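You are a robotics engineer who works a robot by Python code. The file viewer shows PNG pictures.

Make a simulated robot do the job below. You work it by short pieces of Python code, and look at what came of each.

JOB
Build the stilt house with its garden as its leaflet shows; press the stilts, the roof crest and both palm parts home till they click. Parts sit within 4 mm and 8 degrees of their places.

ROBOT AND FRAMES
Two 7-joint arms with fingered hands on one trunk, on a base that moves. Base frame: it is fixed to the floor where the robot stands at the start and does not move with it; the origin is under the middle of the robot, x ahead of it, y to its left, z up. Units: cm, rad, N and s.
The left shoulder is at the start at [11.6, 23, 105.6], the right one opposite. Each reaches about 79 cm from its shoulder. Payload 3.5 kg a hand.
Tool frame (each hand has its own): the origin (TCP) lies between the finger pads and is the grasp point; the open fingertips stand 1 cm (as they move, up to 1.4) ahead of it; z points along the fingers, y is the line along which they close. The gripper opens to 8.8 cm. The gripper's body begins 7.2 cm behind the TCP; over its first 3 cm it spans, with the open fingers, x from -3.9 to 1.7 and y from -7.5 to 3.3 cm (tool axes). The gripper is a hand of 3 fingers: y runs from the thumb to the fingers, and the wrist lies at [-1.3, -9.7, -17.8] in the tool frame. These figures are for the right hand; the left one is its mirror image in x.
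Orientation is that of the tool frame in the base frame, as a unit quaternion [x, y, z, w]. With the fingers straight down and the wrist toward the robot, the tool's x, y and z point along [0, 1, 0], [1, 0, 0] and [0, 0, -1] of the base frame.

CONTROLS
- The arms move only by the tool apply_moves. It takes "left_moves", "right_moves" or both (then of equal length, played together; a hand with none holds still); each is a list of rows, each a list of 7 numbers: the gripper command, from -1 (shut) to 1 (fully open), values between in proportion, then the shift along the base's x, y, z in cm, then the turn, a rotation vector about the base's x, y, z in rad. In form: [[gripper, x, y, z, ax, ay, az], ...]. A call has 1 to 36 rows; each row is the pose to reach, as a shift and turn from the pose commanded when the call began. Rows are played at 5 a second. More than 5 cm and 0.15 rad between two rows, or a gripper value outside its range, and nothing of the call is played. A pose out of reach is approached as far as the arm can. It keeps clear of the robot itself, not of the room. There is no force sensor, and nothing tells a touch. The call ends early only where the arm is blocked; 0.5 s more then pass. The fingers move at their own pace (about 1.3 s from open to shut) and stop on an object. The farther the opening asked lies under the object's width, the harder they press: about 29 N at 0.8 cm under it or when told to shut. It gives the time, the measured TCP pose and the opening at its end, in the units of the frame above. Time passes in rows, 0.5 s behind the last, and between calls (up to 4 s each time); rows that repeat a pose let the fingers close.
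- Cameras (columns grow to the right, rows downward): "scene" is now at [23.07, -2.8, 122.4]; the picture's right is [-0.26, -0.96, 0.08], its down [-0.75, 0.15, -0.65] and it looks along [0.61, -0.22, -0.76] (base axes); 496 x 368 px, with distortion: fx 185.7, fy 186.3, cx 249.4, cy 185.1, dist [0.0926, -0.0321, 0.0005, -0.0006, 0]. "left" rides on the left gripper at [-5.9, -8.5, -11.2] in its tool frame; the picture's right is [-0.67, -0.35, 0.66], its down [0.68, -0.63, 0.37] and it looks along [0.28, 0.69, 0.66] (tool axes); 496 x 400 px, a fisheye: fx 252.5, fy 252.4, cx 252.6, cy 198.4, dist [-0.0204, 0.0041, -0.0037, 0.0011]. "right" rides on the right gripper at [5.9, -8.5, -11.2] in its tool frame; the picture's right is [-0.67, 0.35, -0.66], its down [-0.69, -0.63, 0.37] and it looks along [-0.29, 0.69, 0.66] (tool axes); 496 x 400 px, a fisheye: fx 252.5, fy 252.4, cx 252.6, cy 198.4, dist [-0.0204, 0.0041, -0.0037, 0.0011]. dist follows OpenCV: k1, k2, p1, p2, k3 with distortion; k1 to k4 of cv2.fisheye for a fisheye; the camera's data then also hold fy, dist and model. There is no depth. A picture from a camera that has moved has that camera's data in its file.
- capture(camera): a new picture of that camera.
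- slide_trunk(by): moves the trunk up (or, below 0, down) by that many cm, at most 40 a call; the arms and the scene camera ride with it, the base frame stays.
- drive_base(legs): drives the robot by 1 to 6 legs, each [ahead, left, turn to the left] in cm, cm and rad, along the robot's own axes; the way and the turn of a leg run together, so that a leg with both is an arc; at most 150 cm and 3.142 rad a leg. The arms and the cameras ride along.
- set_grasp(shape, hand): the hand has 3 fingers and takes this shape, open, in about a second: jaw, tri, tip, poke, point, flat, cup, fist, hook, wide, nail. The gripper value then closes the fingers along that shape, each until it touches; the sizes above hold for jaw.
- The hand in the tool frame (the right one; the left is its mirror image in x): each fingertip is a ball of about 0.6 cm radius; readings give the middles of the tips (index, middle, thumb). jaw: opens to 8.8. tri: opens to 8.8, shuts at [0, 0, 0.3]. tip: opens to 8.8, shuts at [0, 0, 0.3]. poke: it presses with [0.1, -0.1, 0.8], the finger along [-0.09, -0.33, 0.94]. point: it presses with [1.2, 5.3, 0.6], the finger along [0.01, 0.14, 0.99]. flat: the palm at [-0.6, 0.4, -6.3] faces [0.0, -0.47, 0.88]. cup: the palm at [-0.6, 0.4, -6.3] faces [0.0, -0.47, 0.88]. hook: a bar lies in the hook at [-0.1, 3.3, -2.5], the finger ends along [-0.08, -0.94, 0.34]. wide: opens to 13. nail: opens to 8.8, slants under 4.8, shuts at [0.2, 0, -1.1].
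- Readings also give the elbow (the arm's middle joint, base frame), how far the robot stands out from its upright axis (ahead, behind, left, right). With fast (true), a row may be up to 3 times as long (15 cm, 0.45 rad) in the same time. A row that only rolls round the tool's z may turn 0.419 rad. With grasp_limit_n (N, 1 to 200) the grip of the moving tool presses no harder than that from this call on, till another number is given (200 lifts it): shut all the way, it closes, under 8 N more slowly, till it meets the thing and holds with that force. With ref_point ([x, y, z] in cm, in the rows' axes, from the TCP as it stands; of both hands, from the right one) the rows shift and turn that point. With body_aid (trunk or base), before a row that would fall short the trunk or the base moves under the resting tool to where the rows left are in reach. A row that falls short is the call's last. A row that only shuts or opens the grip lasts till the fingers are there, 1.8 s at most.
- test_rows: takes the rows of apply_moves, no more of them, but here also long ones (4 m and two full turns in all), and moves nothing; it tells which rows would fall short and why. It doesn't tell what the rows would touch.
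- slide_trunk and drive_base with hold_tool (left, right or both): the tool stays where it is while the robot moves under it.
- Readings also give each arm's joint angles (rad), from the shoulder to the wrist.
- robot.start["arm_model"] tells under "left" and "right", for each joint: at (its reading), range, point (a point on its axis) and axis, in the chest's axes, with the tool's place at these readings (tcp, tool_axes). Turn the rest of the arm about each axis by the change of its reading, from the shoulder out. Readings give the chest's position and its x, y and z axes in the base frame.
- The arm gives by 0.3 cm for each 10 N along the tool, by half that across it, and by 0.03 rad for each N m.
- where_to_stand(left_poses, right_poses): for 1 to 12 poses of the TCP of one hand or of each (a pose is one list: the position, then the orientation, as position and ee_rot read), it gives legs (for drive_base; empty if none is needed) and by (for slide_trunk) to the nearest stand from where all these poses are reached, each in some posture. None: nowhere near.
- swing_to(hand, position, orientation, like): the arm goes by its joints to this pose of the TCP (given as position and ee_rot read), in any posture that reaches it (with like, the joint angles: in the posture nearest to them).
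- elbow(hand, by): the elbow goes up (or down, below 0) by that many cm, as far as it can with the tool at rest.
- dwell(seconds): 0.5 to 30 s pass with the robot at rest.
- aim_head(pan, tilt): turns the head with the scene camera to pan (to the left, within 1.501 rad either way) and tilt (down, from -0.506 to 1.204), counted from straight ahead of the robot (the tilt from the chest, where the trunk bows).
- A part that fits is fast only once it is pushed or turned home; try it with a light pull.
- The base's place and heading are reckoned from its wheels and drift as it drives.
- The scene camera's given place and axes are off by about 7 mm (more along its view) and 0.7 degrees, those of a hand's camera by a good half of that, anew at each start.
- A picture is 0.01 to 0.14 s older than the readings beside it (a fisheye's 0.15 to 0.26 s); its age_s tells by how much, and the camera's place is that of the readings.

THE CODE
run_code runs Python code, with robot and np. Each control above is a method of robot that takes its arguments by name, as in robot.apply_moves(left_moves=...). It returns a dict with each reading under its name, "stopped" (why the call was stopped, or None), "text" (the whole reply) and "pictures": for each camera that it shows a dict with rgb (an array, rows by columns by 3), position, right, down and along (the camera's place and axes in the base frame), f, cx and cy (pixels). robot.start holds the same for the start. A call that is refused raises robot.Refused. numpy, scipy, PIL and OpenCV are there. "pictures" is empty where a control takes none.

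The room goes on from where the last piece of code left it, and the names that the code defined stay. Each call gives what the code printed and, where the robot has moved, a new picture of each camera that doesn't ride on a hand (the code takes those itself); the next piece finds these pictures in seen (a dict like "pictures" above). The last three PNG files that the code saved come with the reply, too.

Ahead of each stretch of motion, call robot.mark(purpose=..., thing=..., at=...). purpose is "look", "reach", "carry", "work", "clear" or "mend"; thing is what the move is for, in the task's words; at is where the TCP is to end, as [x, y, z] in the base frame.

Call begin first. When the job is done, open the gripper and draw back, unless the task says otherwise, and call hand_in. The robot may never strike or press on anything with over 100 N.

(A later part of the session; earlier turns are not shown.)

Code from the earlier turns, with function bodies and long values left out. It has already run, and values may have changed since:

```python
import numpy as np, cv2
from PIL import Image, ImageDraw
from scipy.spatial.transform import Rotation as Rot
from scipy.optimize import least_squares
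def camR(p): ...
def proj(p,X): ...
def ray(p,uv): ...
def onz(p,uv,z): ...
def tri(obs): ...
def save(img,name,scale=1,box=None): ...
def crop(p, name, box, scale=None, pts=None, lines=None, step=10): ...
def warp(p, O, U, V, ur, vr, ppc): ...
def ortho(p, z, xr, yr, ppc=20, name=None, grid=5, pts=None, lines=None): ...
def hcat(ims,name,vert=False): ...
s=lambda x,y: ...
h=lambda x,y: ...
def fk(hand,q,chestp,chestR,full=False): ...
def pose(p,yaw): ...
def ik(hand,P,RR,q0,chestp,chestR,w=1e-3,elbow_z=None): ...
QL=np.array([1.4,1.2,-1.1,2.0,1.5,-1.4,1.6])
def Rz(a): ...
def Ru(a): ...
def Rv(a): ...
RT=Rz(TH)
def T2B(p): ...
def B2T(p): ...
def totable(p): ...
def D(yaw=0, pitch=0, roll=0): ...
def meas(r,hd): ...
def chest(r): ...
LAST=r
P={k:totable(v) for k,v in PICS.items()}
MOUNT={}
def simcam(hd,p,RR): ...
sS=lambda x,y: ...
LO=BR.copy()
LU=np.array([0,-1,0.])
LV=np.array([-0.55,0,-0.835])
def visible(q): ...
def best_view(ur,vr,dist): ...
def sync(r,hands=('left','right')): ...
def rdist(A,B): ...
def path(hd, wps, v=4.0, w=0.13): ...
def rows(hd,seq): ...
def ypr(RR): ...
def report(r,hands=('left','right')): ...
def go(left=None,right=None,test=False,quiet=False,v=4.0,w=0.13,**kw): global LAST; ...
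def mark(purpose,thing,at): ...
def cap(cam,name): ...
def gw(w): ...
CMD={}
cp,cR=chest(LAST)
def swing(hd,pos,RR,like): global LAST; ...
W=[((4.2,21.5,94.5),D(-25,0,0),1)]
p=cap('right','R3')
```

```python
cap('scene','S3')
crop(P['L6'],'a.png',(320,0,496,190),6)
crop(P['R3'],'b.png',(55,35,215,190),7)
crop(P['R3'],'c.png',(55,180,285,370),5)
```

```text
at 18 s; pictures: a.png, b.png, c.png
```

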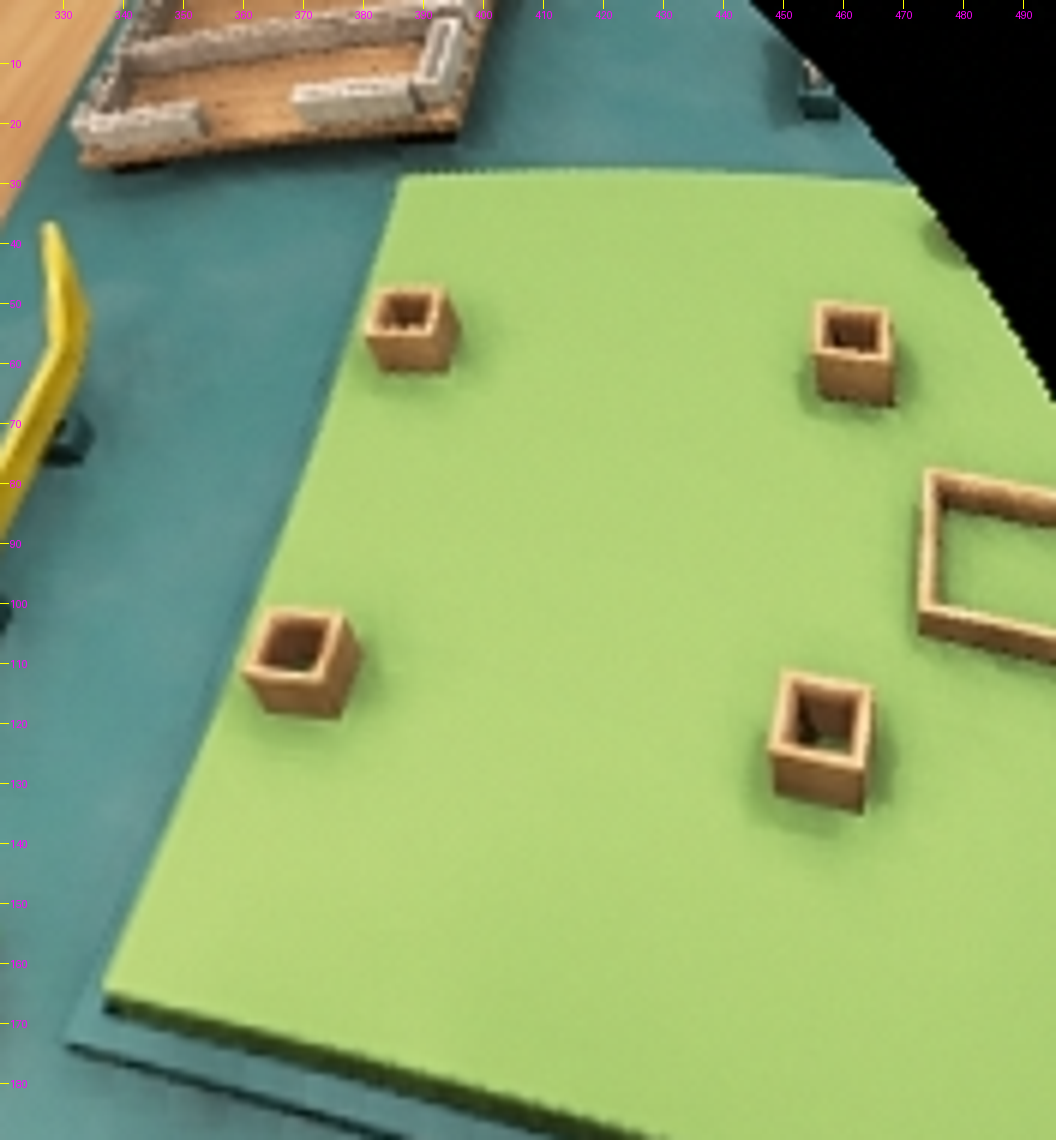

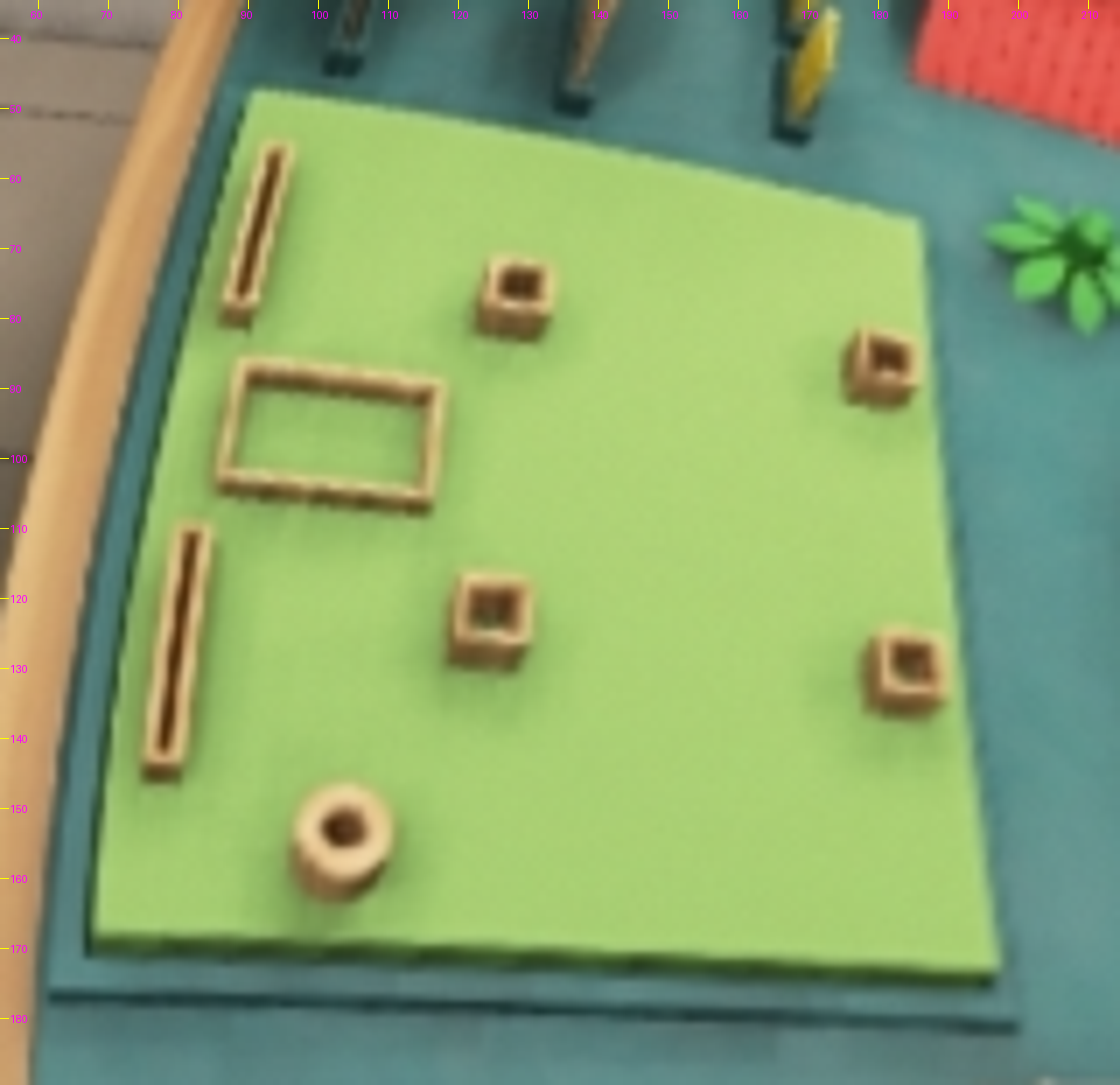

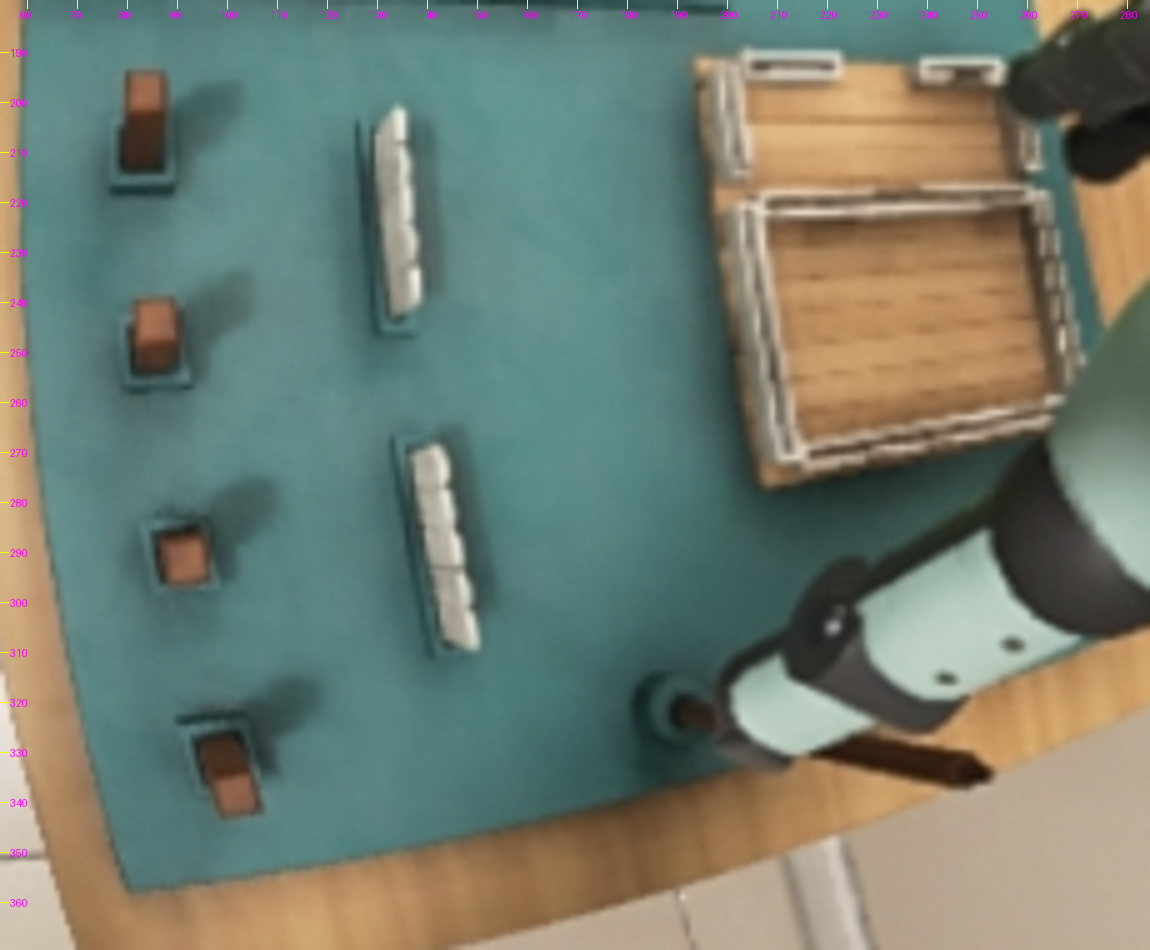

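```python
lib4=r'''
from scipy.ndimage import map_coordinates, gaussian_filter
def corrected(p,cal,dp=None,odo=None):
    pos,R=p['raw']
    pos=pos+R@cal[:3]; R=R@Rot.from_rotvec(cal[3:]).as_matrix()
    if dp is not None: pos=pos+dp[:3]; R=Rot.from_rotvec(dp[3:]).as_matrix()@R
    if odo is not None: M=Rz(odo[2]); pos=M@pos+[odo[0],odo[1],0]; R=M@R
    q=dict(p); q['position']=pos; q['right'],q['down'],q['along']=R.T; return q
def applycal(p,dp=None,odo=None):
    p.update(corrected(p,CAL[p['cam']],dp,odo))
def peak(m):
    iy,ix=np.unravel_index(np.argmax(m),m.shape)
    if iy in(0,m.shape[0]-1) or ix in(0,m.shape[1]-1): return None
    dx=0.5*(m[iy,ix-1]-m[iy,ix+1])/(m[iy,ix-1]-2*m[iy,ix]+m[iy,ix+1]); dy=0.5*(m[iy-1,ix]-m[iy+1,ix])/(m[iy-1,ix]-2*m[iy,ix]+m[iy+1,ix])
    return ix+dx,iy+dy,m[iy,ix]
def handfree(p,q):
    q=np.asarray(q); x,y=q[...,0],q[...,1]; H,W=p['rgb'].shape[:2]
    ok=(x>3)&(x<W-4)&(y>3)&(y<H-4)
    if p['cam']=='scene': return ok
    ok=ok&(np.hypot(x-250,y-199)<274)
    if p['cam']=='right': x=505-x
    poly=np.array([[0,168],[100,168],[170,144],[200,150],[258,180],[256,215],[238,215],[262,258],[318,300],[318,328],[270,325],[200,290],[165,270],[130,330],[120,400],[0,400]],np.float32)
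    d=np.array([cv2.pointPolygonTest(poly,(float(a),float(b)),True) for a,b in zip(np.ravel(x),np.ravel(y))]).reshape(np.shape(x))
    return ok&(d<-3)
def ringfind(p,c,outer,inner,rng=0.8,round_=False,ppc=30,chan=(1,0,0)):
    # centre of a bright rectangular rim lying level at c[2]; outer, inner = (du,dv)
    hu,hv=outer[0]/2+0.3,outer[1]/2+0.3
    nu,nv=int(hu*ppc),int(hv*ppc); m=int(rng*ppc)
    img=warp(p,c,[0,1,0],[1,0,0],(-(nv+m)/ppc,(nv+m+0.5)/ppc),(-(nu+m)/ppc,(nu+m+0.5)/ppc),ppc).astype(np.float32)@np.array(chan,np.float32)
    uu,vv=np.meshgrid(np.arange(-nu,nu+1)/ppc,np.arange(-nv,nv+1)/ppc,indexing='ij')
    if round_: rr=np.hypot(uu,vv); t=(rr<outer[0]/2)&(rr>inner[0]/2)
    else: t=(abs(uu)<outer[0]/2)&(abs(vv)<outer[1]/2)&~((abs(uu)<inner[0]/2)&(abs(vv)<inner[1]/2))
    t=gaussian_filter(t.astype(np.float32),0.05*ppc)
    img=np.maximum(img,np.median(img))
    pk=peak(cv2.matchTemplate(img,t,cv2.TM_CCOEFF_NORMED))
    if pk is None: return None,0
    return np.array([c[0]+(pk[1]-m)/ppc,c[1]+(pk[0]-m)/ppc,c[2]]),pk[2]
def edgepts(p,A,B,n=12,rng=3,chan=(.3,.5,.2),sign=0,ref=None,thr=6,mask=True,t0=0.06,t1=0.94):
    # subpixel edge points near the segment A-B. sign=+1: brighter on the side of the 3-d point ref
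    A=np.asarray(A,float);B=np.asarray(B,float); g=p['rgb'].astype(float)@np.array(chan,float); out=[]
    for t in np.linspace(t0,t1,n):
        X=A+(B-A)*t; q=proj(p,X); d=proj(p,X+(B-A)*0.01)-q; d/=np.linalg.norm(d); nn=np.array([-d[1],d[0]])
        if (X-p['position'])@p['along']<0.2*np.linalg.norm(X-p['position']): continue
        if mask and not handfree(p,q): continue
        if ref is not None and (proj(p,X+np.asarray(ref)*0.1)-q)@nn<0: nn=-nn
        s=np.arange(-rng-1,rng+1.01,0.1); prof=0
        for k in(-1,0,1):
            pp=q+k*d+s[:,None]*nn; prof=prof+map_coordinates(g,[pp[:,1],pp[:,0]],order=3,mode='nearest',prefilter=False)/3
        gr=np.gradient(prof,0.1); gr=gr*sign if sign else abs(gr)
        i=np.argmax(gr[10:-10])+10
        if gr[i]<thr or i in(10,len(s)-11): continue
        out.append(q+s[i]*nn)
    return np.array(out).reshape(-1,2)
def lineres(p,uv,A,B):
    n=np.cross(np.asarray(A)-p['position'],np.asarray(B)-p['position']); n/=np.linalg.norm(n)
    return ray(p,uv)@n*p['f']
'''
exec(lib4); open('lib4.py','w').write(lib4)
CAL={k:np.zeros(6) for k in('left','right','scene')}
ca=lambda x,y,box,sc:(box[0]+x/sc-0.5,box[1]+y/sc-0.5)
a=lambda x,y:ca(x,y,(320,0),6); b=lambda x,y:ca(x,y,(55,35),7); c=lambda x,y:ca(x,y,(55,180),5)
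man={'pFL':[('L6',a(101,988)),('R3',b(921,222)),('L2',h(667,671)),('R2',h(58,137))],
'pFR':[('L6',a(399,176)),('R3',b(1000,970)),('L2',h(850,521)),('R2',h(153,255))],
'pNR':[('R3',b(92,932)),('L2',h(962,674)),('R2',h(15,362))],
'sFL':[('L6',a(296,644)),('R3',b(886,358)),('L2',h(728,647)),('R2',h(68,167))],
'sFR':[('L6',a(406,311)),('R3',b(909,661)),('L2',h(805,587)),('R2',h(107,215))],
'sNL':[('L6',a(823,719)),('R3',b(519,284)),('L2',h(778,727))],
'sNR':[('L6',a(854,330)),('R3',b(492,606)),('L2',h(862,666)),('R2',h(36,263))],
'sP':[('R3',b(343,827)),('L2',h(925,651)),('R2',h(40,315))],
'st1':[('R3',c(146,90)),('R2',h(56,372)),('S2',sS(951,667))],
'st2':[('R3',c(155,318)),('R2',h(90,412)),('S2',sS(1034,666))],
'st3':[('R3',c(186,561)),('R2',h(128,454)),('S2',sS(1119,664))],
'st4':[('R3',c(236,794)),('R2',h(169,495)),('S2',sS(1205,661))],
}
for k,o in man.items(): print(k,*tri([(P[v],uv) for v,uv in o]))
```

```text
pFL [ 9.12 11.55 83.57] [array([1.3, 1.8]), array([0.3, 1. ]), array([ 1.5, -0.1]), array([ 0.2, -2. ])]
pFR [  9.39 -12.43  83.68] [array([1.6, 1.7]), array([1.1, 1.7]), array([1.6, 1.3]), array([ 0.9, -2.7])]
pNR [-10.52 -12.42  83.35] [array([1.8, 0.7]), array([0.3, 1.4]), array([0.1, 0.1])]
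sFL [ 7.2   4.35 84.82] [array([1.4, 1.8]), array([0.9, 1. ]), array([1.4, 1.1]), array([ 0.8, -1.8])]
sFR [ 7.28 -5.23 84.9 ] [array([1.2, 1.8]), array([1.4, 1.2]), array([1.7, 0.9]), array([ 0.4, -2. ])]
sNL [-2.76  4.28 85.  ] [array([0.1, 0.8]), array([1.4, 0.2]), array([0.7, 0.8])]
sNR [-2.74 -5.39 84.94] [array([0.7, 1.5]), array([1.1, 1.3]), array([1.4, 1.2]), array([ 0.5, -1.7])]
sP [ -5.67 -10.65  84.42] [array([0.7, 1.9]), array([0. , 1.3]), array([ 0. , -0.8])]
st1 [ -8.37 -17.5   86.45] [array([0.5, 0.8]), array([-0.4, -0.5]), array([0.1, 0.3])]
st2 [ -8.33 -22.72  86.55] [array([0.8, 0.2]), array([-0.3, -0.1]), array([0.2, 0.2])]
st3 [ -8.28 -27.97  86.69] [array([ 0.6, -0.7]), array([ 0.1, -0.1]), array([0.4, 0.4])]
st4 [ -8.26 -33.07  87.03] [array([ 0.3, -1.4]), array([ 0.4, -0.3]), array([0.8, 0.6])]
at 18 s; pictures: none, as the robot has not moved
```

```python
lib5=r'''
OLD=('L0','R0','L1','R1','S0','S1')
def plate_pt(M,u,v,dz=0):
    return np.array([M['pl'][0],M['pl'][1],M['pl'][3]+dz])+Rz(M['pl'][2])@np.array([u,v,0])
def plate_edges(M):
    a,b=M['ps'][0]/2,M['ps'][1]/2
    c=[plate_pt(M,a,b),plate_pt(M,a,-b),plate_pt(M,-a,-b),plate_pt(M,-a,b)]
    return [(c[i],c[(i+1)%4]) for i in range(4)]
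def sock(M,k):
    uF,uN,v,dz=M['so']
    if k=='P': return plate_pt(M,*M['sp'])
    return plate_pt(M,uF if k[0]=='F' else uN,v if k[1]=='L' else -v,dz)
def leafplane(M):
    u0,a,t=M['lf']; R=Rz(a); return np.array([u0,5,80.5]),R@np.array([0,-1,0.]),R@np.array([-np.sin(t),0,-np.cos(t)])
def leafmatch(M,views):
    O_,U,V=leafplane(M); ppc=12; W={}; out=[]
    for k in views:
        g=warp(P[k],O_,U,V,(-48,3),(-35,3),ppc).astype(np.float32)@np.array([.2,.4,.4],np.float32); W[k]=g
    hs=int(1.8*ppc); m=int(1.0*ppc)
    cs=[(-39+8.5*i,-22.5+9.4*j) for i in range(5) for j in range(2)]+[(-39,-4),(-31,-4),(-19.5,-4),(-6,-4),(-9.5,-8),(-40,-30),(-35,-30),(-30,-30),(-27,-30)]+[(-42.5+8.5*i,-27+9.4*j) for i in range(5) for j in range(2)]
    for cu,cv_ in cs:
        X=O_+cu*U+cv_*V; cor=np.array([X+a*U+b*V for a in(-2,0,2) for b in(-2,0,2)])
        vs=[k for k in views if handfree(P[k],proj(P[k],cor)).all() and (X-P[k]['position'])@P[k]['along']>0]
        if len(vs)<2: continue
        res={k:np.linalg.norm(X-P[k]['position'])/P[k]['f']/np.sqrt(abs(np.cross(U,V)@(X-P[k]['position']))/np.linalg.norm(X-P[k]['position'])) for k in vs}
        ref=min(vs,key=lambda k:res[k]); ix,iy=int((cu+48)*ppc),int((cv_+35)*ppc); cu,cv_=ix/ppc-48,iy/ppc-35
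        ob=[(ref,proj(P[ref],O_+cu*U+cv_*V))]
        for k in vs:
            if k==ref: continue
            sg=0.7*np.sqrt(max(res[k]**2-res[ref]**2,1e-6))*ppc
            t=gaussian_filter(W[ref],np.hypot(sg,1))[iy-hs:iy+hs+1,ix-hs:ix+hs+1]; im=gaussian_filter(W[k],1)[iy-hs-m:iy+hs+m+1,ix-hs-m:ix+hs+m+1]
            if im.shape!=(2*(hs+m)+1,)*2: continue
            pk=peak(cv2.matchTemplate(im,t,cv2.TM_CCOEFF_NORMED))
            if pk is None or pk[2]<0.88: continue
            ob.append((k,proj(P[k],O_+(cu+(pk[0]-m)/ppc)*U+(cv_+(pk[1]-m)/ppc)*V)))
        if len(ob)>1: out.append(ob)
    return out
def platematch(M,views,rng=2.5):
    E=[];S=[]
    for k in views:
        for i,(A,B) in enumerate(plate_edges(M)):
            c=plate_pt(M,0,0)-(A+B)/2; uv=edgepts(P[k],A,B,14,rng,(.5,.5,-.0),1,c/np.linalg.norm(c),12)
            if len(uv)>2: E.append((k,i,uv))
        for s_ in('FL','FR','NL','NR','P'):
            c=sock(M,s_)
            if not handfree(P[k],proj(P[k],[c+[a,b,0] for a in(-1,1) for b in(-1,1)])).all(): continue
            if (c-P[k]['position'])@P[k]['along']<0: continue
            X,sc=ringfind(P[k],c,(1.6,1.6),(1.1,1.1),0.6) if s_!='P' else ringfind(P[k],c,(1.9,1.9),(0.9,0.9),0.6,True)
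            if X is not None and sc>0.5: S.append((k,s_,proj(P[k],X)))
    return E,S
def solveBA(M,views,LF,E,S,PT={},verbose=True,sp=0.05,sr=0.0015):
    keys=['left','right','scene','odo','pl','ps','so','sp','lf']+['d'+k for k in views]
    for k in views: M.setdefault('d'+k,np.zeros(6))
    sz=[len(M[k]) for k in keys]; x0=np.concatenate([M[k] for k in keys])
    def un(x): return dict(zip(keys,np.split(x,np.cumsum(sz)[:-1])))
    def cams(m): return {k:corrected(P[k],m[P[k]['cam']],m['d'+k],m['odo'] if k in OLD else None) for k in views}
    LFv={k:[(j,uv) for j,ob in enumerate(LF) for kk,uv in ob if kk==k] for k in views}
    LFv={k:(np.array([a[0] for a in v]),np.array([a[1] for a in v])) for k,v in LFv.items() if v}
    def f(x,det=False):
        m=un(x); C=cams(m); r={}
        O_,U,V=leafplane(m); N=np.cross(U,V); acc=np.zeros((len(LF),3)); ww=np.zeros(len(LF))
        for k,(j,uv) in LFv.items():
            d=ray(C[k],uv); t=((O_-C[k]['position'])@N)/(d@N); w=(C[k]['f']/t)**2*abs(d@N)
            acc[j]+=(C[k]['position']+d*t[:,None])*w[:,None]; ww[j]+=w
        X=acc/np.maximum(ww,1e-9)[:,None]
        for k,(j,uv) in LFv.items(): r['lf',k]=(proj(C[k],X[j])-uv).ravel()/0.25
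        ed=plate_edges(m)
        for k,i,uv in E: r['e%d'%i,k]=lineres(C[k],uv,*ed[i])/0.5
        for k,s_,uv in S: r['s'+s_,k]=(proj(C[k],sock(m,s_))-uv)/0.3
        for nme,ob in PT.items():
            Xp,_=tri([(C[k],uv) for k,uv in ob]); r['p',nme]=np.concatenate([proj(C[k],Xp)-uv for k,uv in ob])/0.5
        if det: return r
        pr=[m[c]/np.array([s_]*3+[a]*3) for c,s_,a in(('left',.35,.007),('right',.35,.007),('scene',.7,.012))]+[m['odo']/[1,1,.02]]+[m['d'+k]/np.array([sp]*3+[sr]*3)/(3 if k in OLD or k[1:]=='2' else 1) for k in views]
        z=np.concatenate(list(r.values())); z=np.sign(z)*np.sqrt(2*2.25*(np.sqrt(1+z*z/2.25)-1)+1e-12)
        return np.concatenate([z]+pr)
    o=least_squares(f,x0,x_scale='jac',max_nfev=12)
    M.update(un(o.x)); cov=np.linalg.pinv(o.jac.T@o.jac); sd=un(np.sqrt(np.diag(cov)))
    for c in CAL: CAL[c]=M[c]
    for k in P: applycal(P[k],M.get('d'+k),M['odo'] if k in OLD else None)
    if verbose:
        for k in keys[:9]: print(k,np.round(M[k],4).tolist(),'+-',np.round(sd[k],3).tolist())
        r=f(o.x,True)
        for k in views: print(k,M['d'+k][:3],M['d'+k][3:]*1000,{a[0]:round(float(np.sqrt(np.mean(v**2))),1) for a,v in r.items() if a[1]==k})
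        print('cost',o.cost,len(o.fun))
    return M
'''
exec(lib5); open('lib5.py','w').write(lib5)
M=dict(left=np.zeros(6),right=np.zeros(6),scene=np.zeros(6),odo=np.zeros(3),pl=np.array([-0.6,-0.45,0.01,83.5]),ps=np.array([20.,24]),so=np.array([7.9,-2.15,4.85,1.3]),sp=np.array([-5.1,-10.1,1.3]),lf=np.array([28.5,0.02,0.58]))
V1=['L2','L3','L4','L5','L6','R2','R3','S2','S3']
S=[(k,n[1:],np.array(uv)) for n,o in man.items() if n[0]=='s' and n[1]!='t' for k,uv in o]
PT={n:[(k,np.array(uv)) for k,uv in o] for n,o in man.items() if n[0]=='p' or n[:2]=='st'}
import time; t0=time.time()
LF=leafmatch(M,V1); print(len(LF),sum(map(len,LF)))
M=solveBA(M,V1,LF,[],S,PT); print(time.time()-t0)
```

```text
8 19
<string>:77: RuntimeWarning: invalid value encountered in sqrt
left [0.0209, 0.1112, -0.0843, -0.0046, 0.0009, 0.0065] +- [0.179, 0.173, 0.207, 0.003, 0.004, 0.003]
right [0.2631, -0.1114, 0.0978, 0.002, -0.0052, 0.0003] +- [0.206, 0.215, 0.225, 0.004, 0.004, 0.003]
scene [0.443, -0.4918, 0.5568, 0.0014, 0.008, 0.0074] +- [0.438, 0.432, 0.327, 0.007, 0.007, 0.005]
odo [0.0, -0.0, 0.0] +- [1.0, 1.0, 0.02]
pl [-258.5229, -2.7385, 0.0097, 294.5961] +- [0.1, 0.95, 0.004, 0.194]
ps [20.0, 24.0] +- [0.0, nan]
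so [265.6127, 255.6279, 4.7886, -209.584] +- [0.044, 0.04, 0.023, 0.105]
sp [252.652, -10.2948, -209.432] +- [0.051, 0.068, 0.132]
lf [24.8916, -0.0048, 0.527] +- [0.845, 0.014, 0.021]
L2 [-0.03  0.   -0.01] [-2.8   0.7  -1.08] {'lf': 0.5, 'sFL': 1.0, 'sFR': 0.7, 'sNL': 0.3, 'sNR': 0.9, 'sP': 0.7}
L3 [-0.01  0.    0.  ] [ 0.25  0.31 -0.26] {'lf': 0.1}
L4 [0.01 0.   0.01] [ 0.27 -0.15 -0.14] {'lf': 0.1}
L5 [-0. -0.  0.] [-0. -0.  0.] {}
L6 [-0.   -0.   -0.01] [0.27 0.32 0.46] {'sFL': 0.2, 'sFR': 0.1, 'sNL': 0.5, 'sNR': 0.5}
R2 [-0.01  0.    0.14] [ 3.5  -2.96  3.58] {'sFL': 1.0, 'sFR': 0.5, 'sNR': 0.1, 'sP': 0.6}
R3 [ 0.01  0.   -0.01] [-0.45  0.15 -0.24] {'lf': 0.5, 'sFL': 0.4, 'sFR': 0.8, 'sNL': 0.2, 'sNR': 0.2, 'sP': 0.2}
S2 [ 0.04 -0.   -0.01] [-0.22 -0.21 -0.69] {'lf': 0.4}
S3 [-0. -0. -0.] [-0.02  0.   -0.09] {'lf': 0.5}
cost 20.69921415212338 195
24.272729635238647
at 18 s; pictures: none, as the robot has not moved
```

```python
for c_ in CAL: CAL[c_]=np.zeros(6)
for k in P: applycal(P[k])
print(tri([(P['L3'],h(874,638)),(P['L5'],h(784,119)),(P['L6'],h(547,219)),(P['R3'],h(508,235))]))
print(tri([(P['L4'],h(606,510)),(P['L6'],h(268,624))]))
print(tri([(P['L3'],h(232,180)),(P['L5'],h(233,147))]))
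print(tri([(P['L6'],h(252,83)),(P['R3'],h(755,157)),(P['S3'],(232,20))]))
M=dict(left=np.zeros(6),right=np.zeros(6),scene=np.zeros(6),odo=np.zeros(3),pl=np.array([-0.6,-0.45,0.01,83.5]),ps=np.array([20.,24]),so=np.array([7.9,-2.15,4.85,1.3]),sp=np.array([-5.1,-10.1,1.3]),lf=np.array([24.9,0.0,0.527]))
O_,U,V=leafplane(M)
ims=[Image.fromarray(warp(P[k],O_,U,V,(-48,3),(-35,3),10)) for k in('L3','L4','L5','L6','R3','S3')]
hcat([hcat(ims[:3],None),hcat(ims[3:],None)],'a.png',True)
```

```text
(array([26.33,  3.77, 82.09]), [array([1.4, 2.6]), array([-1.7, -1.2]), array([0.6, 1.8]), array([0.1, 0.3])])
(array([24.97, 42.3 , 89.46]), [array([-5.6,  0.7]), array([ 1.5, -2.2])])
(array([ 40.4 ,  45.57, 108.13]), [array([1.7, 1.5]), array([-1.5, -1.1])])
(array([ 41.11,   4.5 , 108.25]), [array([-1. ,  1.6]), array([ 0.2, -1.2]), array([1.8, 0.9])])
at 18 s; pictures: a.png
```

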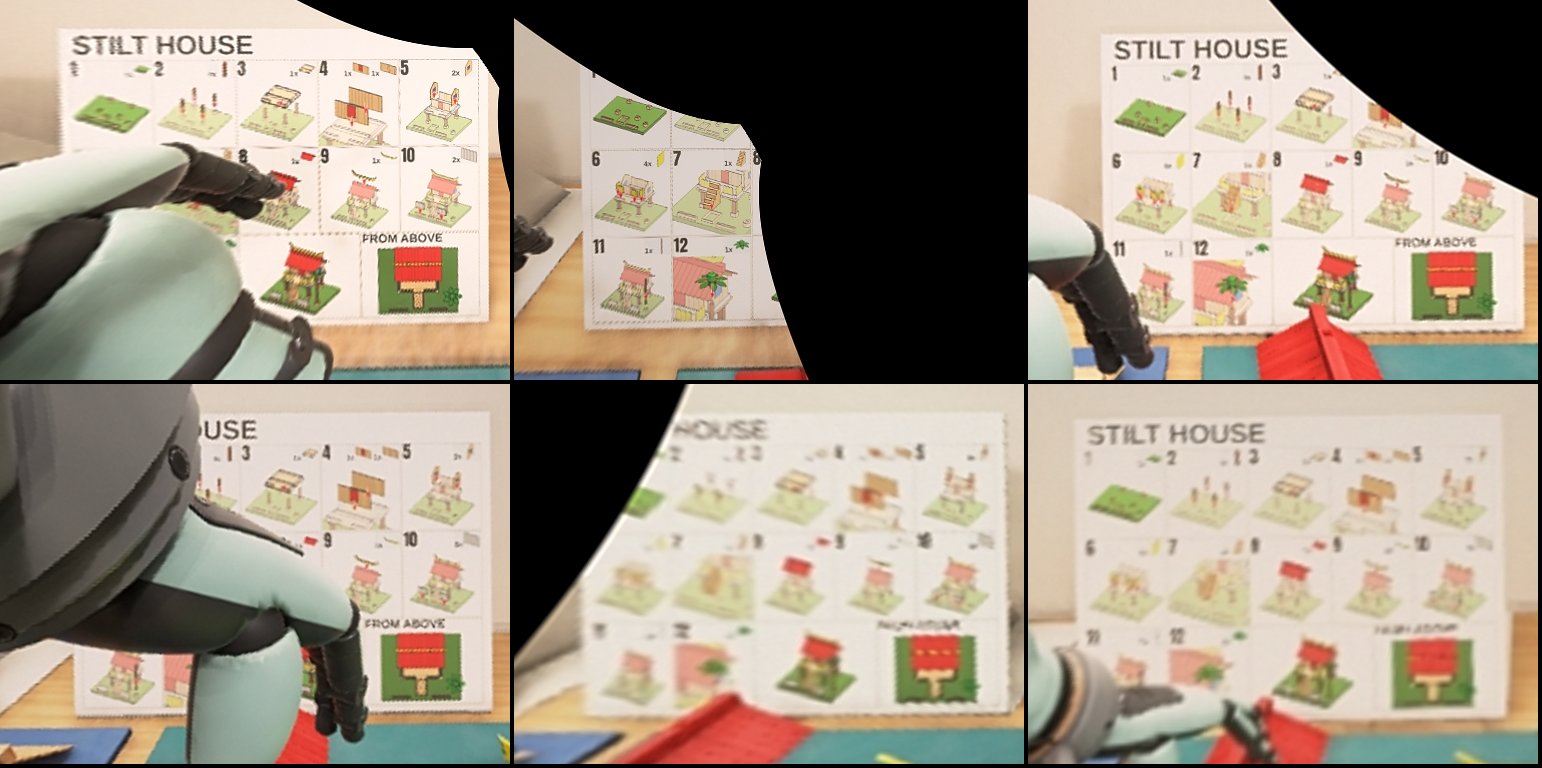

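```python
lib5=lib5.replace("cs=[(-39+8.5*i,-22.5+9.4*j) for i in range(5) for j in range(2)]+[(-39,-4),(-31,-4),(-19.5,-4),(-6,-4),(-9.5,-8),(-40,-30),(-35,-30),(-30,-30),(-27,-30)]+[(-42.5+8.5*i,-27+9.4*j) for i in range(5) for j in range(2)]",
"cs=[(-36.5+8.1*i,-23.5+8.8*j) for i in range(5) for j in range(2)]+[(-36.5,-6),(-28.5,-6),(-18.5,-6),(-6,-5),(-6,-9.5),(-9.5,-10),(-39,-30.3),(-35,-30.3),(-30,-30.3),(-25,-30.3)]+[(-32.5+8.1*i,-27.5+8.8*j) for i in range(4) for j in range(2)]")
exec(lib5); open('lib5.py','w').write(lib5)
M['lf']=np.array([25.3,0.005,0.515])
t0=time.time()
for it in range(2):
    LF=leafmatch(M,V1); E,S2_=platematch(M,V1,4 if it==0 else 2.5); print(len(LF),sum(map(len,LF)),len(E),len(S2_))
    M=solveBA(M,V1,LF,E,S if it==0 else S2_,{k:v for k,v in PT.items() if k[0]=='s'},verbose=it==1)
print(time.time()-t0)
```

```text
27 84 22 15
28 132 24 19
left [-0.007, -0.017, -0.2881, -0.0074, -0.0025, 0.003] +- [0.139, 0.103, 0.165, 0.002, 0.002, 0.002]
right [0.2221, -0.0753, -0.1196, 0.0007, -0.0045, 0.0013] +- [0.157, 0.151, 0.197, 0.002, 0.002, 0.002]
scene [1.0699, -0.2906, 0.6393, 0.0048, 0.0015, 0.0072] +- [0.157, 0.177, 0.225, 0.003, 0.002, 0.002]
odo [0.0, 0.0, -0.0] +- [1.0, 1.0, 0.02]
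pl [-0.9762, -0.3603, 0.0122, 83.9136] +- [0.096, 0.09, 0.002, 0.222]
ps [19.9682, 23.9517] +- [0.046, 0.05]
so [8.0108, -2.0033, 4.8006, 1.2674] +- [0.031, 0.025, 0.019, 0.027]
sp [-5.0401, -10.3277, 1.4871] +- [0.036, 0.041, 0.08]
lf [25.0381, 0.0098, 0.5211] +- [0.191, 0.003, 0.002]
L2 [ 0.02 -0.11 -0.  ] [-3.38  1.37 -3.06] {'lf': 0.4, 'e0': 0.4, 'e1': 0.1, 'e2': 0.2, 'e3': 0.2, 'sFL': 0.6, 'sFR': 0.3, 'sNL': 0.4, 'sNR': 0.2, 'sP': 0.2}
L3 [ 0.04  0.02 -0.08] [-2.45  0.98 -1.71] {'lf': 0.7}
L4 [-0.05 -0.04  0.01] [-0.52  1.25  0.06] {'lf': 0.2}
L5 [0.08 0.06 0.09] [ 1.43 -5.14  4.01] {'lf': 0.3, 'e0': 0.2, 'e3': 0.1, 'sFL': 0.6}
L6 [-0.07 -0.01 -0.02] [ 0.24  1.86 -1.53] {'lf': 0.5, 'e0': 0.2, 'e1': 0.3, 'e3': 0.2, 'sFL': 0.3, 'sFR': 0.4, 'sNL': 0.3, 'sNR': 0.4}
R2 [0.02 0.   0.09] [ 1.61 -2.81  1.85] {'lf': 0.4, 'e0': 0.2, 'e1': 0.3, 'e3': 0.2, 'sNR': 0.5, 'sP': 0.0}
R3 [-0. -0. -0.] [-0.3   0.28 -0.15] {'lf': 1.6, 'e0': 0.2, 'e1': 0.2, 'e2': 0.4, 'e3': 0.2, 'sFR': 0.7, 'sNL': 0.5, 'sNR': 0.2, 'sP': 0.2}
S2 [-0.01 -0.03  0.  ] [ 0.33 -0.31 -0.65] {'lf': 0.5, 'e0': 0.4, 'e1': 0.2, 'e2': 0.5, 'e3': 0.2, 'sFR': 0.2, 'sP': 0.2}
S3 [ 0. -0. -0.] [ 0.   -0.04 -0.03] {'lf': 0.4, 'e0': 0.4, 'e1': 0.2, 'e2': 0.3, 'e3': 0.3, 'sP': 0.3}
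cost 81.31076944391322 704
56.47392964363098
at 18 s; pictures: none, as the robot has not moved
```

```python
for cam,old,new in(('left','L6','L6b'),('right','R3','R3b')):
    p=cap(cam,new); o=P[old]
    print(p['age_s'],o['age_s'],p['raw'][0]-o['raw'][0],Rot.from_matrix(p['raw'][1]@o['raw'][1].T).as_rotvec()*1000)
    box=(slice(20,190),slice(330,480)) if cam=='left' else (slice(40,190),slice(70,220))
    g=lambda p:p['rgb'][box][...,0].astype(np.float32)
    wm=np.eye(2,3,dtype=np.float32); print(cv2.findTransformECC(g(o),g(p),wm,cv2.MOTION_TRANSLATION)[1][:,2], (g(o)-g(p)).std())
for k in('L3','L4','L5','L6','R3'):
    p=P[k]; pm,Rm=p['meas']; print(k,(p['raw'][0]-pm)@Rm,Rot.from_matrix(MOUNT[p['cam']][1].T@Rm.T@p['raw'][1]).as_rotvec()*1000,p['age_s'])
```

```text
0.204 0.204 [0. 0. 0.] [0. 0. 0.]
[0. 0.] 1.2382058
0.243 0.243 [0. 0. 0.] [0. 0. 0.]
[-0.  0.] 2.9601095
L3 [ -6.14  -8.58 -11.29] [ 0.65 -0.82  0.58] 0.201
L4 [ -6.07  -8.58 -11.26] [-0.29 -0.63 -1.86] 0.191
L5 [ -6.05  -8.48 -11.19] [1.08 0.06 0.52] 0.198
L6 [ -5.91  -8.47 -11.27] [ 2.12 -1.53  2.98] 0.204
R3 [  5.91  -8.42 -11.26] [-1.69 -1.42 -0.68] 0.243
at 18 s; pictures: none, as the robot has not moved
```

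```python
r=robot.dwell(seconds=0.6); LAST=r; report(r)
for cam,old,new in(('left','L6','L6b'),('right','R3','R3b')):
    p=cap(cam,new); o=P[old]
    print(p['age_s'],o['age_s'],p['raw'][0]-o['raw'][0],Rot.from_matrix(p['raw'][1]@o['raw'][1].T).as_rotvec()*1000)
    box=(slice(20,190),slice(330,480)) if cam=='left' else (slice(40,190),slice(70,220))
    g=lambda p:p['rgb'][box][...,0].astype(np.float32)
    wm=np.eye(2,3,dtype=np.float32); print(cv2.findTransformECC(g(o),g(p),wm,cv2.MOTION_TRANSLATION)[1][:,2], (g(o)-g(p)).std())
    pm,Rm=p['meas']; print((p['raw'][0]-pm)@Rm,Rot.from_matrix(MOUNT[p['cam']][1].T@Rm.T@p['raw'][1]).as_rotvec()*1000)
```

```text
left at [ 4.14 21.65 94.4 ] ypr [-24.92   0.09  -0.07] w 8.76 | err [-0.06  0.15 -0.1 ] [-0.1  -0.06  0.08] 
   q [ 1.6   1.47 -1.51  2.17  1.4  -0.93  1.09] elbow [-21.13  49.03 120.11] tips [[-0.49, 4.91, 0.15], [0.91, 5.04, 0.31], [-0.06, -5.01, 0.04]]
right at [ -0.05 -26.04 103.96] ypr [44.79 -4.97 -0.02] w 8.79 | err [-0.05 -0.04 -0.04] [ 0.01 -0.03 -0.21] 
   q [ 0.95  1.47 -0.4   2.06  2.16 -1.55  0.52] elbow [-25.32 -50.87 113.94] tips [[0.45, 4.97, 0.17], [-0.91, 5.01, 0.32], [0.02, -4.97, 0.13]]
t 18.6 stopped None chest [-42.8    0.57 113.01]
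0.201 0.204 [ 0.01 -0.   -0.01] [ 0.06  0.25 -0.13]
[-0.    0.04] 1.7233372
[ -5.91  -8.48 -11.27] [ 2.06 -1.28  3.11]
0.24 0.243 [ 0.02 -0.    0.  ] [0.53 0.69 0.13]
[0.53 0.43] 12.423296
[  5.92  -8.44 -11.25] [-1.62 -0.43 -1.33]
at 19 s; pictures: scene
```

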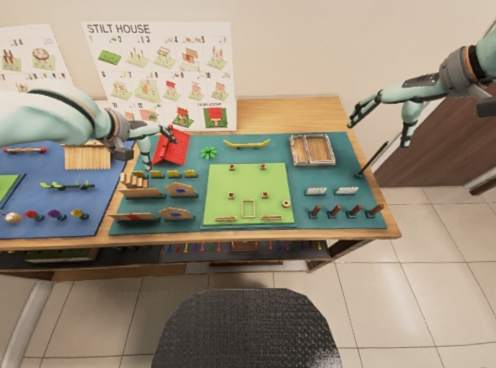

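```python
for hd,k in(('left','L6b'),('right','R3b')):
    pm,Rm=P[k]['meas']; MOUNT[hd]=((P[k]['raw'][0]-pm)@Rm, Rm.T@P[k]['raw'][1])
lib5=lib5.replace("(3 if k in OLD or k[1:]=='2' else 1)","(3 if k in LOOSE else 1)"); exec(lib5); open('lib5.py','w').write(lib5)
LOOSE={'L1','R1','S1','L2','R2','S2','L3','L4','L5','L6','R3','S3'}
V1=['L0','R0','S0','L2','L3','L4','L5','L6b','R2','R3b','S3']
M['odo']=np.array([-0.6,0.,0.01])
for k in OLD: applycal(P[k],None,M['odo'])
So=[]
for k,uvs in(('L0',{'FL':h(762,294),'NR':h(890,265),'FR':h(811,226),'NL':h(841,343)}),('R0',{'FL':h(345,176),'NR':h(365,270),'FR':h(403,226),'NL':h(297,215)})):
    for s_,uv in uvs.items(): So.append((k,s_,np.array(uv)))
Vn=[k for k in V1 if k not in OLD]
LF=leafmatch(M,Vn); E,S2_=platematch(M,Vn)
M=solveBA(M,V1,LF,E,S2_+So,verbose=False,sp=0.03,sr=0.001)
LF=leafmatch(M,V1); E,S2_=platematch(M,V1)
M=solveBA(M,V1,LF,E,S2_,sp=0.03,sr=0.001)
```

```text
left [0.1145, 0.1423, -0.1666, -0.0048, 0.0025, 0.0057] +- [0.139, 0.095, 0.159, 0.001, 0.001, 0.001]
right [0.0579, -0.2558, -0.2615, -0.0036, -0.0068, 0.0026] +- [0.148, 0.119, 0.171, 0.002, 0.002, 0.002]
scene [0.8615, -0.1593, 0.8324, 0.003, 0.0033, 0.0102] +- [0.143, 0.175, 0.205, 0.002, 0.002, 0.002]
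odo [0.1411, -0.4765, 0.0027] +- [0.053, 0.059, 0.001]
pl [-1.1019, -0.2587, 0.0087, 83.7762] +- [0.072, 0.065, 0.002, 0.219]
ps [19.9518, 23.9205] +- [0.038, 0.04]
so [8.0221, -1.9771, 4.7954, 1.2546] +- [0.027, 0.022, 0.016, 0.025]
sp [-5.0087, -10.2888, 1.4578] +- [0.032, 0.031, 0.051]
lf [25.0406, 0.0063, 0.5235] +- [0.176, 0.003, 0.002]
L0 [-0.01 -0.    0.  ] [ 0.04 -0.18 -0.56] {'lf': 0.2, 'e0': 0.2, 'e1': 0.5, 'e2': 0.3, 'e3': 0.2, 'sFL': 0.7, 'sFR': 0.2, 'sNL': 0.2, 'sNR': 0.2, 'sP': 0.4}
R0 [ 0.01  0.01 -0.01] [0.18 0.5  0.44] {'lf': 0.4, 'e0': 1.4, 'e1': 0.1, 'e2': 0.4, 'e3': 0.1, 'sFR': 0.5, 'sP': 0.5}
S0 [-0. -0. -0.] [ 0.07 -0.02 -0.03] {'lf': 0.5, 'e0': 1.3, 'e1': 1.0, 'e2': 0.3, 'e3': 0.2, 'sP': 0.4}
L2 [ 0.03 -0.03 -0.01] [-1.78  1.04 -1.87] {'lf': 0.5, 'e0': 0.4, 'e1': 0.1, 'e2': 0.3, 'e3': 0.2, 'sFL': 0.5, 'sFR': 0.1, 'sNL': 0.5, 'sNR': 0.3, 'sP': 0.1}
L3 [-0.    0.08 -0.13] [-1.27  2.29 -0.8 ] {'lf': 0.3}
L4 [-0.03 -0.04  0.03] [-0.31  2.28  0.6 ] {'lf': 0.2}
L5 [0.16 0.02 0.06] [ 3.33 -5.7   8.16] {'lf': 0.2, 'e0': 0.2, 'e3': 0.2, 'sFL': 0.6}
L6b [-0.02  0.01  0.  ] [-0.17  0.64 -0.1 ] {'lf': 0.2, 'e0': 0.2, 'e1': 0.3, 'e3': 0.2, 'sFL': 0.3, 'sFR': 0.5, 'sNL': 0.3, 'sNR': 0.4}
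R2 [ 0.01 -0.04  0.01] [-0.49 -2.55  0.7 ] {'lf': 0.2, 'e0': 0.1, 'e1': 0.1, 'e3': 0.1, 'sNR': 0.7, 'sP': 0.2}
R3b [-0.   -0.01  0.01] [ 0.07 -0.08 -0.55] {'lf': 0.4, 'e0': 0.2, 'e1': 0.3, 'e2': 0.5, 'e3': 0.1, 'sFR': 0.3, 'sNL': 0.6, 'sNR': 0.5, 'sP': 0.3}
S3 [0.02 0.01 0.01] [-0.46 -0.27 -0.29] {'lf': 0.5, 'e0': 0.4, 'e1': 0.2, 'e2': 0.2, 'e3': 0.3, 'sP': 0.2}
cost 72.59730052111777 849
at 19 s; pictures: none, as the robot has not moved
```

```python
lib6=r'''
def boxedges(c,size,R=np.eye(3),cam=None,sel=None):
    # c = centre of the top face; box hangs down size[2]. With cam: only edges seen from it, as (A,B,kind,inward)
    c=np.asarray(c,float); hs=np.array(size)/2; m=c-R[:,2]*hs[2]; out=[]
    for ax in range(3):
        a,b=[(1,2),(0,2),(0,1)][ax]
        for sa in(-1,1):
            for sb in(-1,1):
                mid=m+R[:,a]*hs[a]*sa+R[:,b]*hs[b]*sb; A,B=mid-R[:,ax]*hs[ax],mid+R[:,ax]*hs[ax]
                kind='vert' if ax==2 else ('top' if sb>0 else 'bot')
                if sel and kind not in sel: continue
                vis=None
                if cam is not None:
                    d=cam['position']-mid; d/=np.linalg.norm(d); vis=(d@R[:,a]*sa,d@R[:,b]*sb)
                out.append((A,B,kind,vis))
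    return out
def boxlines(c,size,R=np.eye(3),cam=None):
    return [np.array([A,B]) for A,B,k,vis in boxedges(c,size,R,cam) if vis is None or max(vis)>0]
def fitedges(views,fn,x0,sig,iters=(2.5,1.5,1.0),n=6,verbose=True,mask=True,thr=5,chans=((1,0,0),(0,1,0),(0,0,1))):
    # fn(x,cam) -> list of (A,B) or None entries, same order for all x. Colour edge = largest colour gradient.
    x=np.array(x0,float); x0=x.copy(); sig=np.array(sig,float)
    for rng in iters:
        obs=[]
        for k in views:
            p=P[k]
            for i,e in enumerate(fn(x,p)):
                if e is None or (len(e)>2 and not e[2]): continue
                uv=coledge(p,e[0],e[1],n,rng,thr,mask)
                if len(uv): obs.append((k,i,uv))
        def f(xx):
            ed={k:fn(xx,P[k]) for k in views}
            z=np.concatenate([lineres(P[k],uv,*ed[k][i][:2]) for k,i,uv in obs])/0.4
            return np.concatenate([np.sign(z)*np.sqrt(2*np.log1p(z*z/2)+1e-14),(xx-x0)/sig])
        o=least_squares(f,x,x_scale=sig); x=o.x
    sd=np.sqrt(np.diag(np.linalg.pinv(o.jac.T@o.jac)))
    if verbose:
        ed={k:fn(x,P[k]) for k in views}
        rs={k:np.concatenate([lineres(P[k],uv,*ed[k][i][:2]) for kk,i,uv in obs if kk==k]+[np.zeros(0)]) for k in views}
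        print(np.round(x,3).tolist(),'+-',np.round(sd,2).tolist(),{k:(len(v),round(float(np.median(abs(v))),2)) for k,v in rs.items() if len(v)})
    return x
def coledge(p,A,B,n,rng,thr=5,mask=True):
    A=np.asarray(A,float);B=np.asarray(B,float); out=[]
    if '_f' not in p:
        from scipy.ndimage import spline_filter
        p['_f']=[spline_filter(gaussian_filter(p['rgb'][...,c].astype(float),0.5)) for c in range(3)]
    L=np.linalg.norm(proj(p,A)-proj(p,B)); n=int(np.clip(L/2.5,1,n*2))
    m=min(0.45,1.8/max(L,1e-3))
    for t in (np.linspace(m,1-m,n) if n>1 else [0.5]):
        X=A+(B-A)*t; q=proj(p,X); d=proj(p,X+(B-A)*0.01)-q; d/=np.linalg.norm(d); nn=np.array([-d[1],d[0]])
        if (X-p['position'])@p['along']<0.2*np.linalg.norm(X-p['position']): continue
        if not(2<q[0]<p['rgb'].shape[1]-3 and 2<q[1]<p['rgb'].shape[0]-3): continue
        if mask is True and not handfree(p,q): continue
        if callable(mask) and not mask(p,q): continue
        s=np.arange(-rng,rng+0.01,0.1); g2=0
        for c in range(3):
            prof=0
            for k in(-0.8,0,0.8):
                pp=q+k*d+s[:,None]*nn; prof=prof+map_coordinates(p['_f'][c],[pp[:,1],pp[:,0]],order=3,mode='nearest',prefilter=False)/3
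            g2=g2+np.gradient(prof,0.1)**2
        gr=np.sqrt(g2/3); pk=[i for i in range(2,len(s)-2) if gr[i]>=gr[i-1] and gr[i]>gr[i+1] and gr[i]>thr]
        if not pk: continue
        i=max(pk,key=lambda i:gr[i]*np.exp(-0.5*(s[i]/rng)**2))
        out.append(q+s[i]*nn)
    return np.array(out).reshape(-1,2)
def around(p,X,name=None,half=None,scale=None,lines=None,pts=None,size=560):
    X=np.asarray(X,float).reshape(-1,3); q=proj(p,X); lo,hi=q.min(0),q.max(0); c=(lo+hi)/2
    if half is None: half=(hi-lo).max()/2+12
    half=int(half); H,W=p['rgb'].shape[:2]
    x0=int(np.clip(c[0]-half,0,max(W-2*half,0))); y0=int(np.clip(c[1]-half,0,max(H-2*half,0)))
    return crop(p,name,(x0,y0,x0+2*half,y0+2*half),scale or max(2,int(size/(2*half))),pts=pts,lines=lines)
def visbox(c,size,R,cam,sel=('top','vert'),lim=0.15):
    # an edge counts if a face beside it is well seen and the other is not a thin sliver
    return [(A,B,max(v)>lim and not(0<min(v)<lim*0.7)) for A,B,k,v in boxedges(c,size,R,cam,sel)]
'''
exec(lib6); open('lib6.py','w').write(lib6)
ST=[]
for i in range(4):
    X,e=tri([(P[v],uv) for v,uv in man['st%d'%(i+1)]]); print(X,e)
    x=fitedges(['R3b','R2','R0'],lambda x,c:visbox(x[:3],(x[3],x[3],3.5),Rz(x[4]),c),list(X)+[1.0,0.01],[.3,.3,.5,.1,.03]); ST.append(x)
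ims=[around(P[k],[x[:3] for x in ST]+[x[:3]-[0,0,5] for x in ST],lines=sum([boxlines(x[:3],(x[3],x[3],5),Rz(x[4]),P[k]) for x in ST],[]),size=760) for k in('R3b','R0')]
hcat(ims,'a.png')
for k in('FL','FR','NL','NR','P'): print(k,sock(M,k))
```

```text
[ -8.76 -17.68  87.87] [array([0.5, 0.2]), array([-0.2, -0.1]), array([0.1, 0.1])]
[-8.639, -17.826, 88.344, 0.921, 0.016] +- [0.02, 0.02, 0.07, 0.03, 0.03] {'R3b': (12, 0.35), 'R2': (12, 0.23), 'R0': (12, 0.16)}
[ -8.72 -22.71  87.86] [array([ 0.7, -0.1]), array([-0.3,  0.3]), array([0.1, 0. ])]
[-8.695, -22.801, 88.401, 0.914, 0.017] +- [0.02, 0.02, 0.09, 0.02, 0.03] {'R3b': (9, 0.22), 'R2': (14, 0.18), 'R0': (11, 0.1)}
[ -8.68 -27.81  87.87] [array([ 0.6, -0.8]), array([-0. ,  0.3]), array([0.3, 0.2])]
[-8.689, -27.752, 88.223, 0.915, 0.016] +- [0.03, 0.02, 0.17, 0.03, 0.03] {'R3b': (6, 0.2), 'R2': (11, 0.19), 'R0': (2, 0.15)}
[ -8.65 -32.8   88.06] [array([ 0.4, -1.4]), array([0.2, 0.2]), array([0.7, 0.3])]
[-8.579, -32.775, 88.868, 0.915, 0.01] +- [0.03, 0.03, 0.16, 0.03, 0.03] {'R3b': (11, 0.23), 'R2': (6, 0.17)}
FL [ 6.88  4.61 85.03]
FR [ 6.96 -4.98 85.03]
NL [-3.12  4.52 85.03]
NR [-3.04 -5.07 85.03]
P [ -6.02 -10.59  85.23]
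at 19 s; pictures: a.png
```

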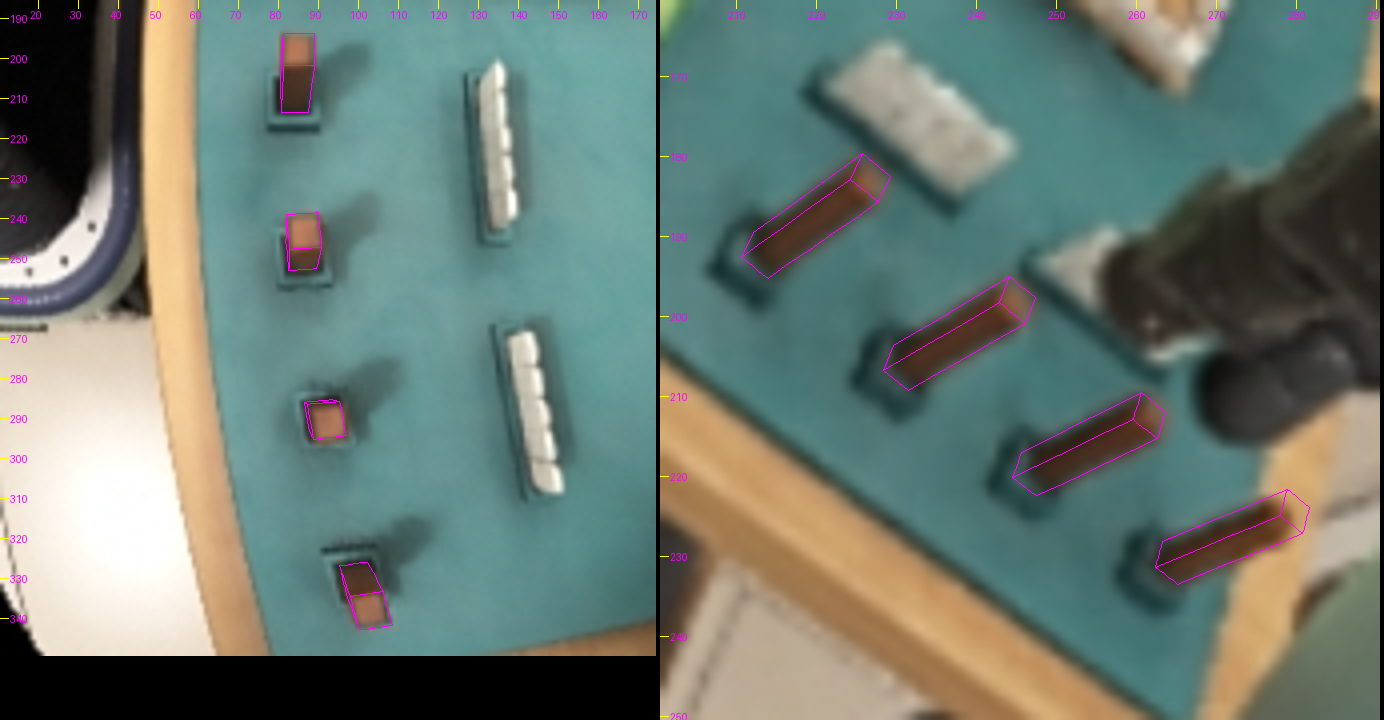

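```python
YA=0.55
def shape(hd,s_):
    global LAST
    LAST=robot.set_grasp(shape=s_,hand=hd); CMD[hd][2]=1.0; report(LAST,[hd])
def settle(t=0.6):
    global LAST
    LAST=robot.dwell(seconds=t); return LAST
mark('reach','stilt',(-8.65,-17.8,91.5))
shape('right','tip')
W=[((-7.5,-19,96),D(82+YA),gw(4.0)),((-8.65,-17.8,91.5),D(90+YA),gw(3.0),2.0)]
go(right=W,test=True); go(right=W); settle(); report(LAST,['right'])
p=cap('right','R4'); save(p['rgb'],'r0.png',2)
p=cap('scene','S4'); crop(p,'a.png',(270,110,420,240))
```

```text
right at [ -0.05 -26.04 103.96] ypr [44.79 -4.97 -0.02] w 8.79 | err [-0.05 -0.04 -0.04] [ 0.01 -0.03 -0.21] 
   q [ 0.95  1.47 -0.4   2.06  2.16 -1.55  0.52] elbow [-25.32 -50.87 113.94] tips [[0.02, 4.9, 0.22], [-0.72, -0.3, -3.77], [0.02, -4.97, 0.13]]
t 19.5 stopped None chest [-42.79   0.56 113.01]
9 rows: every row is in reach
right fingertips at the last pose, as now bent (base frame): [[61.5, -40.8, 91.3], [62.8, -45.8, 95.3], [62.8, -50.6, 91.4]]
NOTE ["right joints allow a turn about the tool's z of: [0.698, -3.84]"]
right at [ -8.84 -17.82  91.4 ] ypr [90.46  0.01  0.11] w 2.72 | err [-0.19 -0.02 -0.1 ] [ 0.01  0.11 -0.09] 
   q [ 0.65  1.18 -0.41  2.24  2.15 -1.52 -0.15] elbow [-25.45 -49.37 103.18] tips [[0.01, 1.79, 0.27], [-0.71, -0.28, -4.03], [-0.01, -2.13, 0.22]]
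t 21.7 stopped None chest [-42.71   0.58 112.66]
right at [ -8.81 -17.84  91.42] ypr [90.35  0.01  0.11] w 2.64 | err [-0.16 -0.04 -0.08] [ 0.01  0.11 -0.2 ] 
   q [ 0.65  1.18 -0.41  2.24  2.15 -1.52 -0.15] elbow [-25.45 -49.37 103.18] tips [[0.13, 2.09, 0.42], [-0.8, -0.27, -3.88], [0.02, -2.17, 0.25]]
t 22.3 stopped None chest [-42.7    0.58 112.66]
at 22 s; pictures: scene, r0.png, a.png
```

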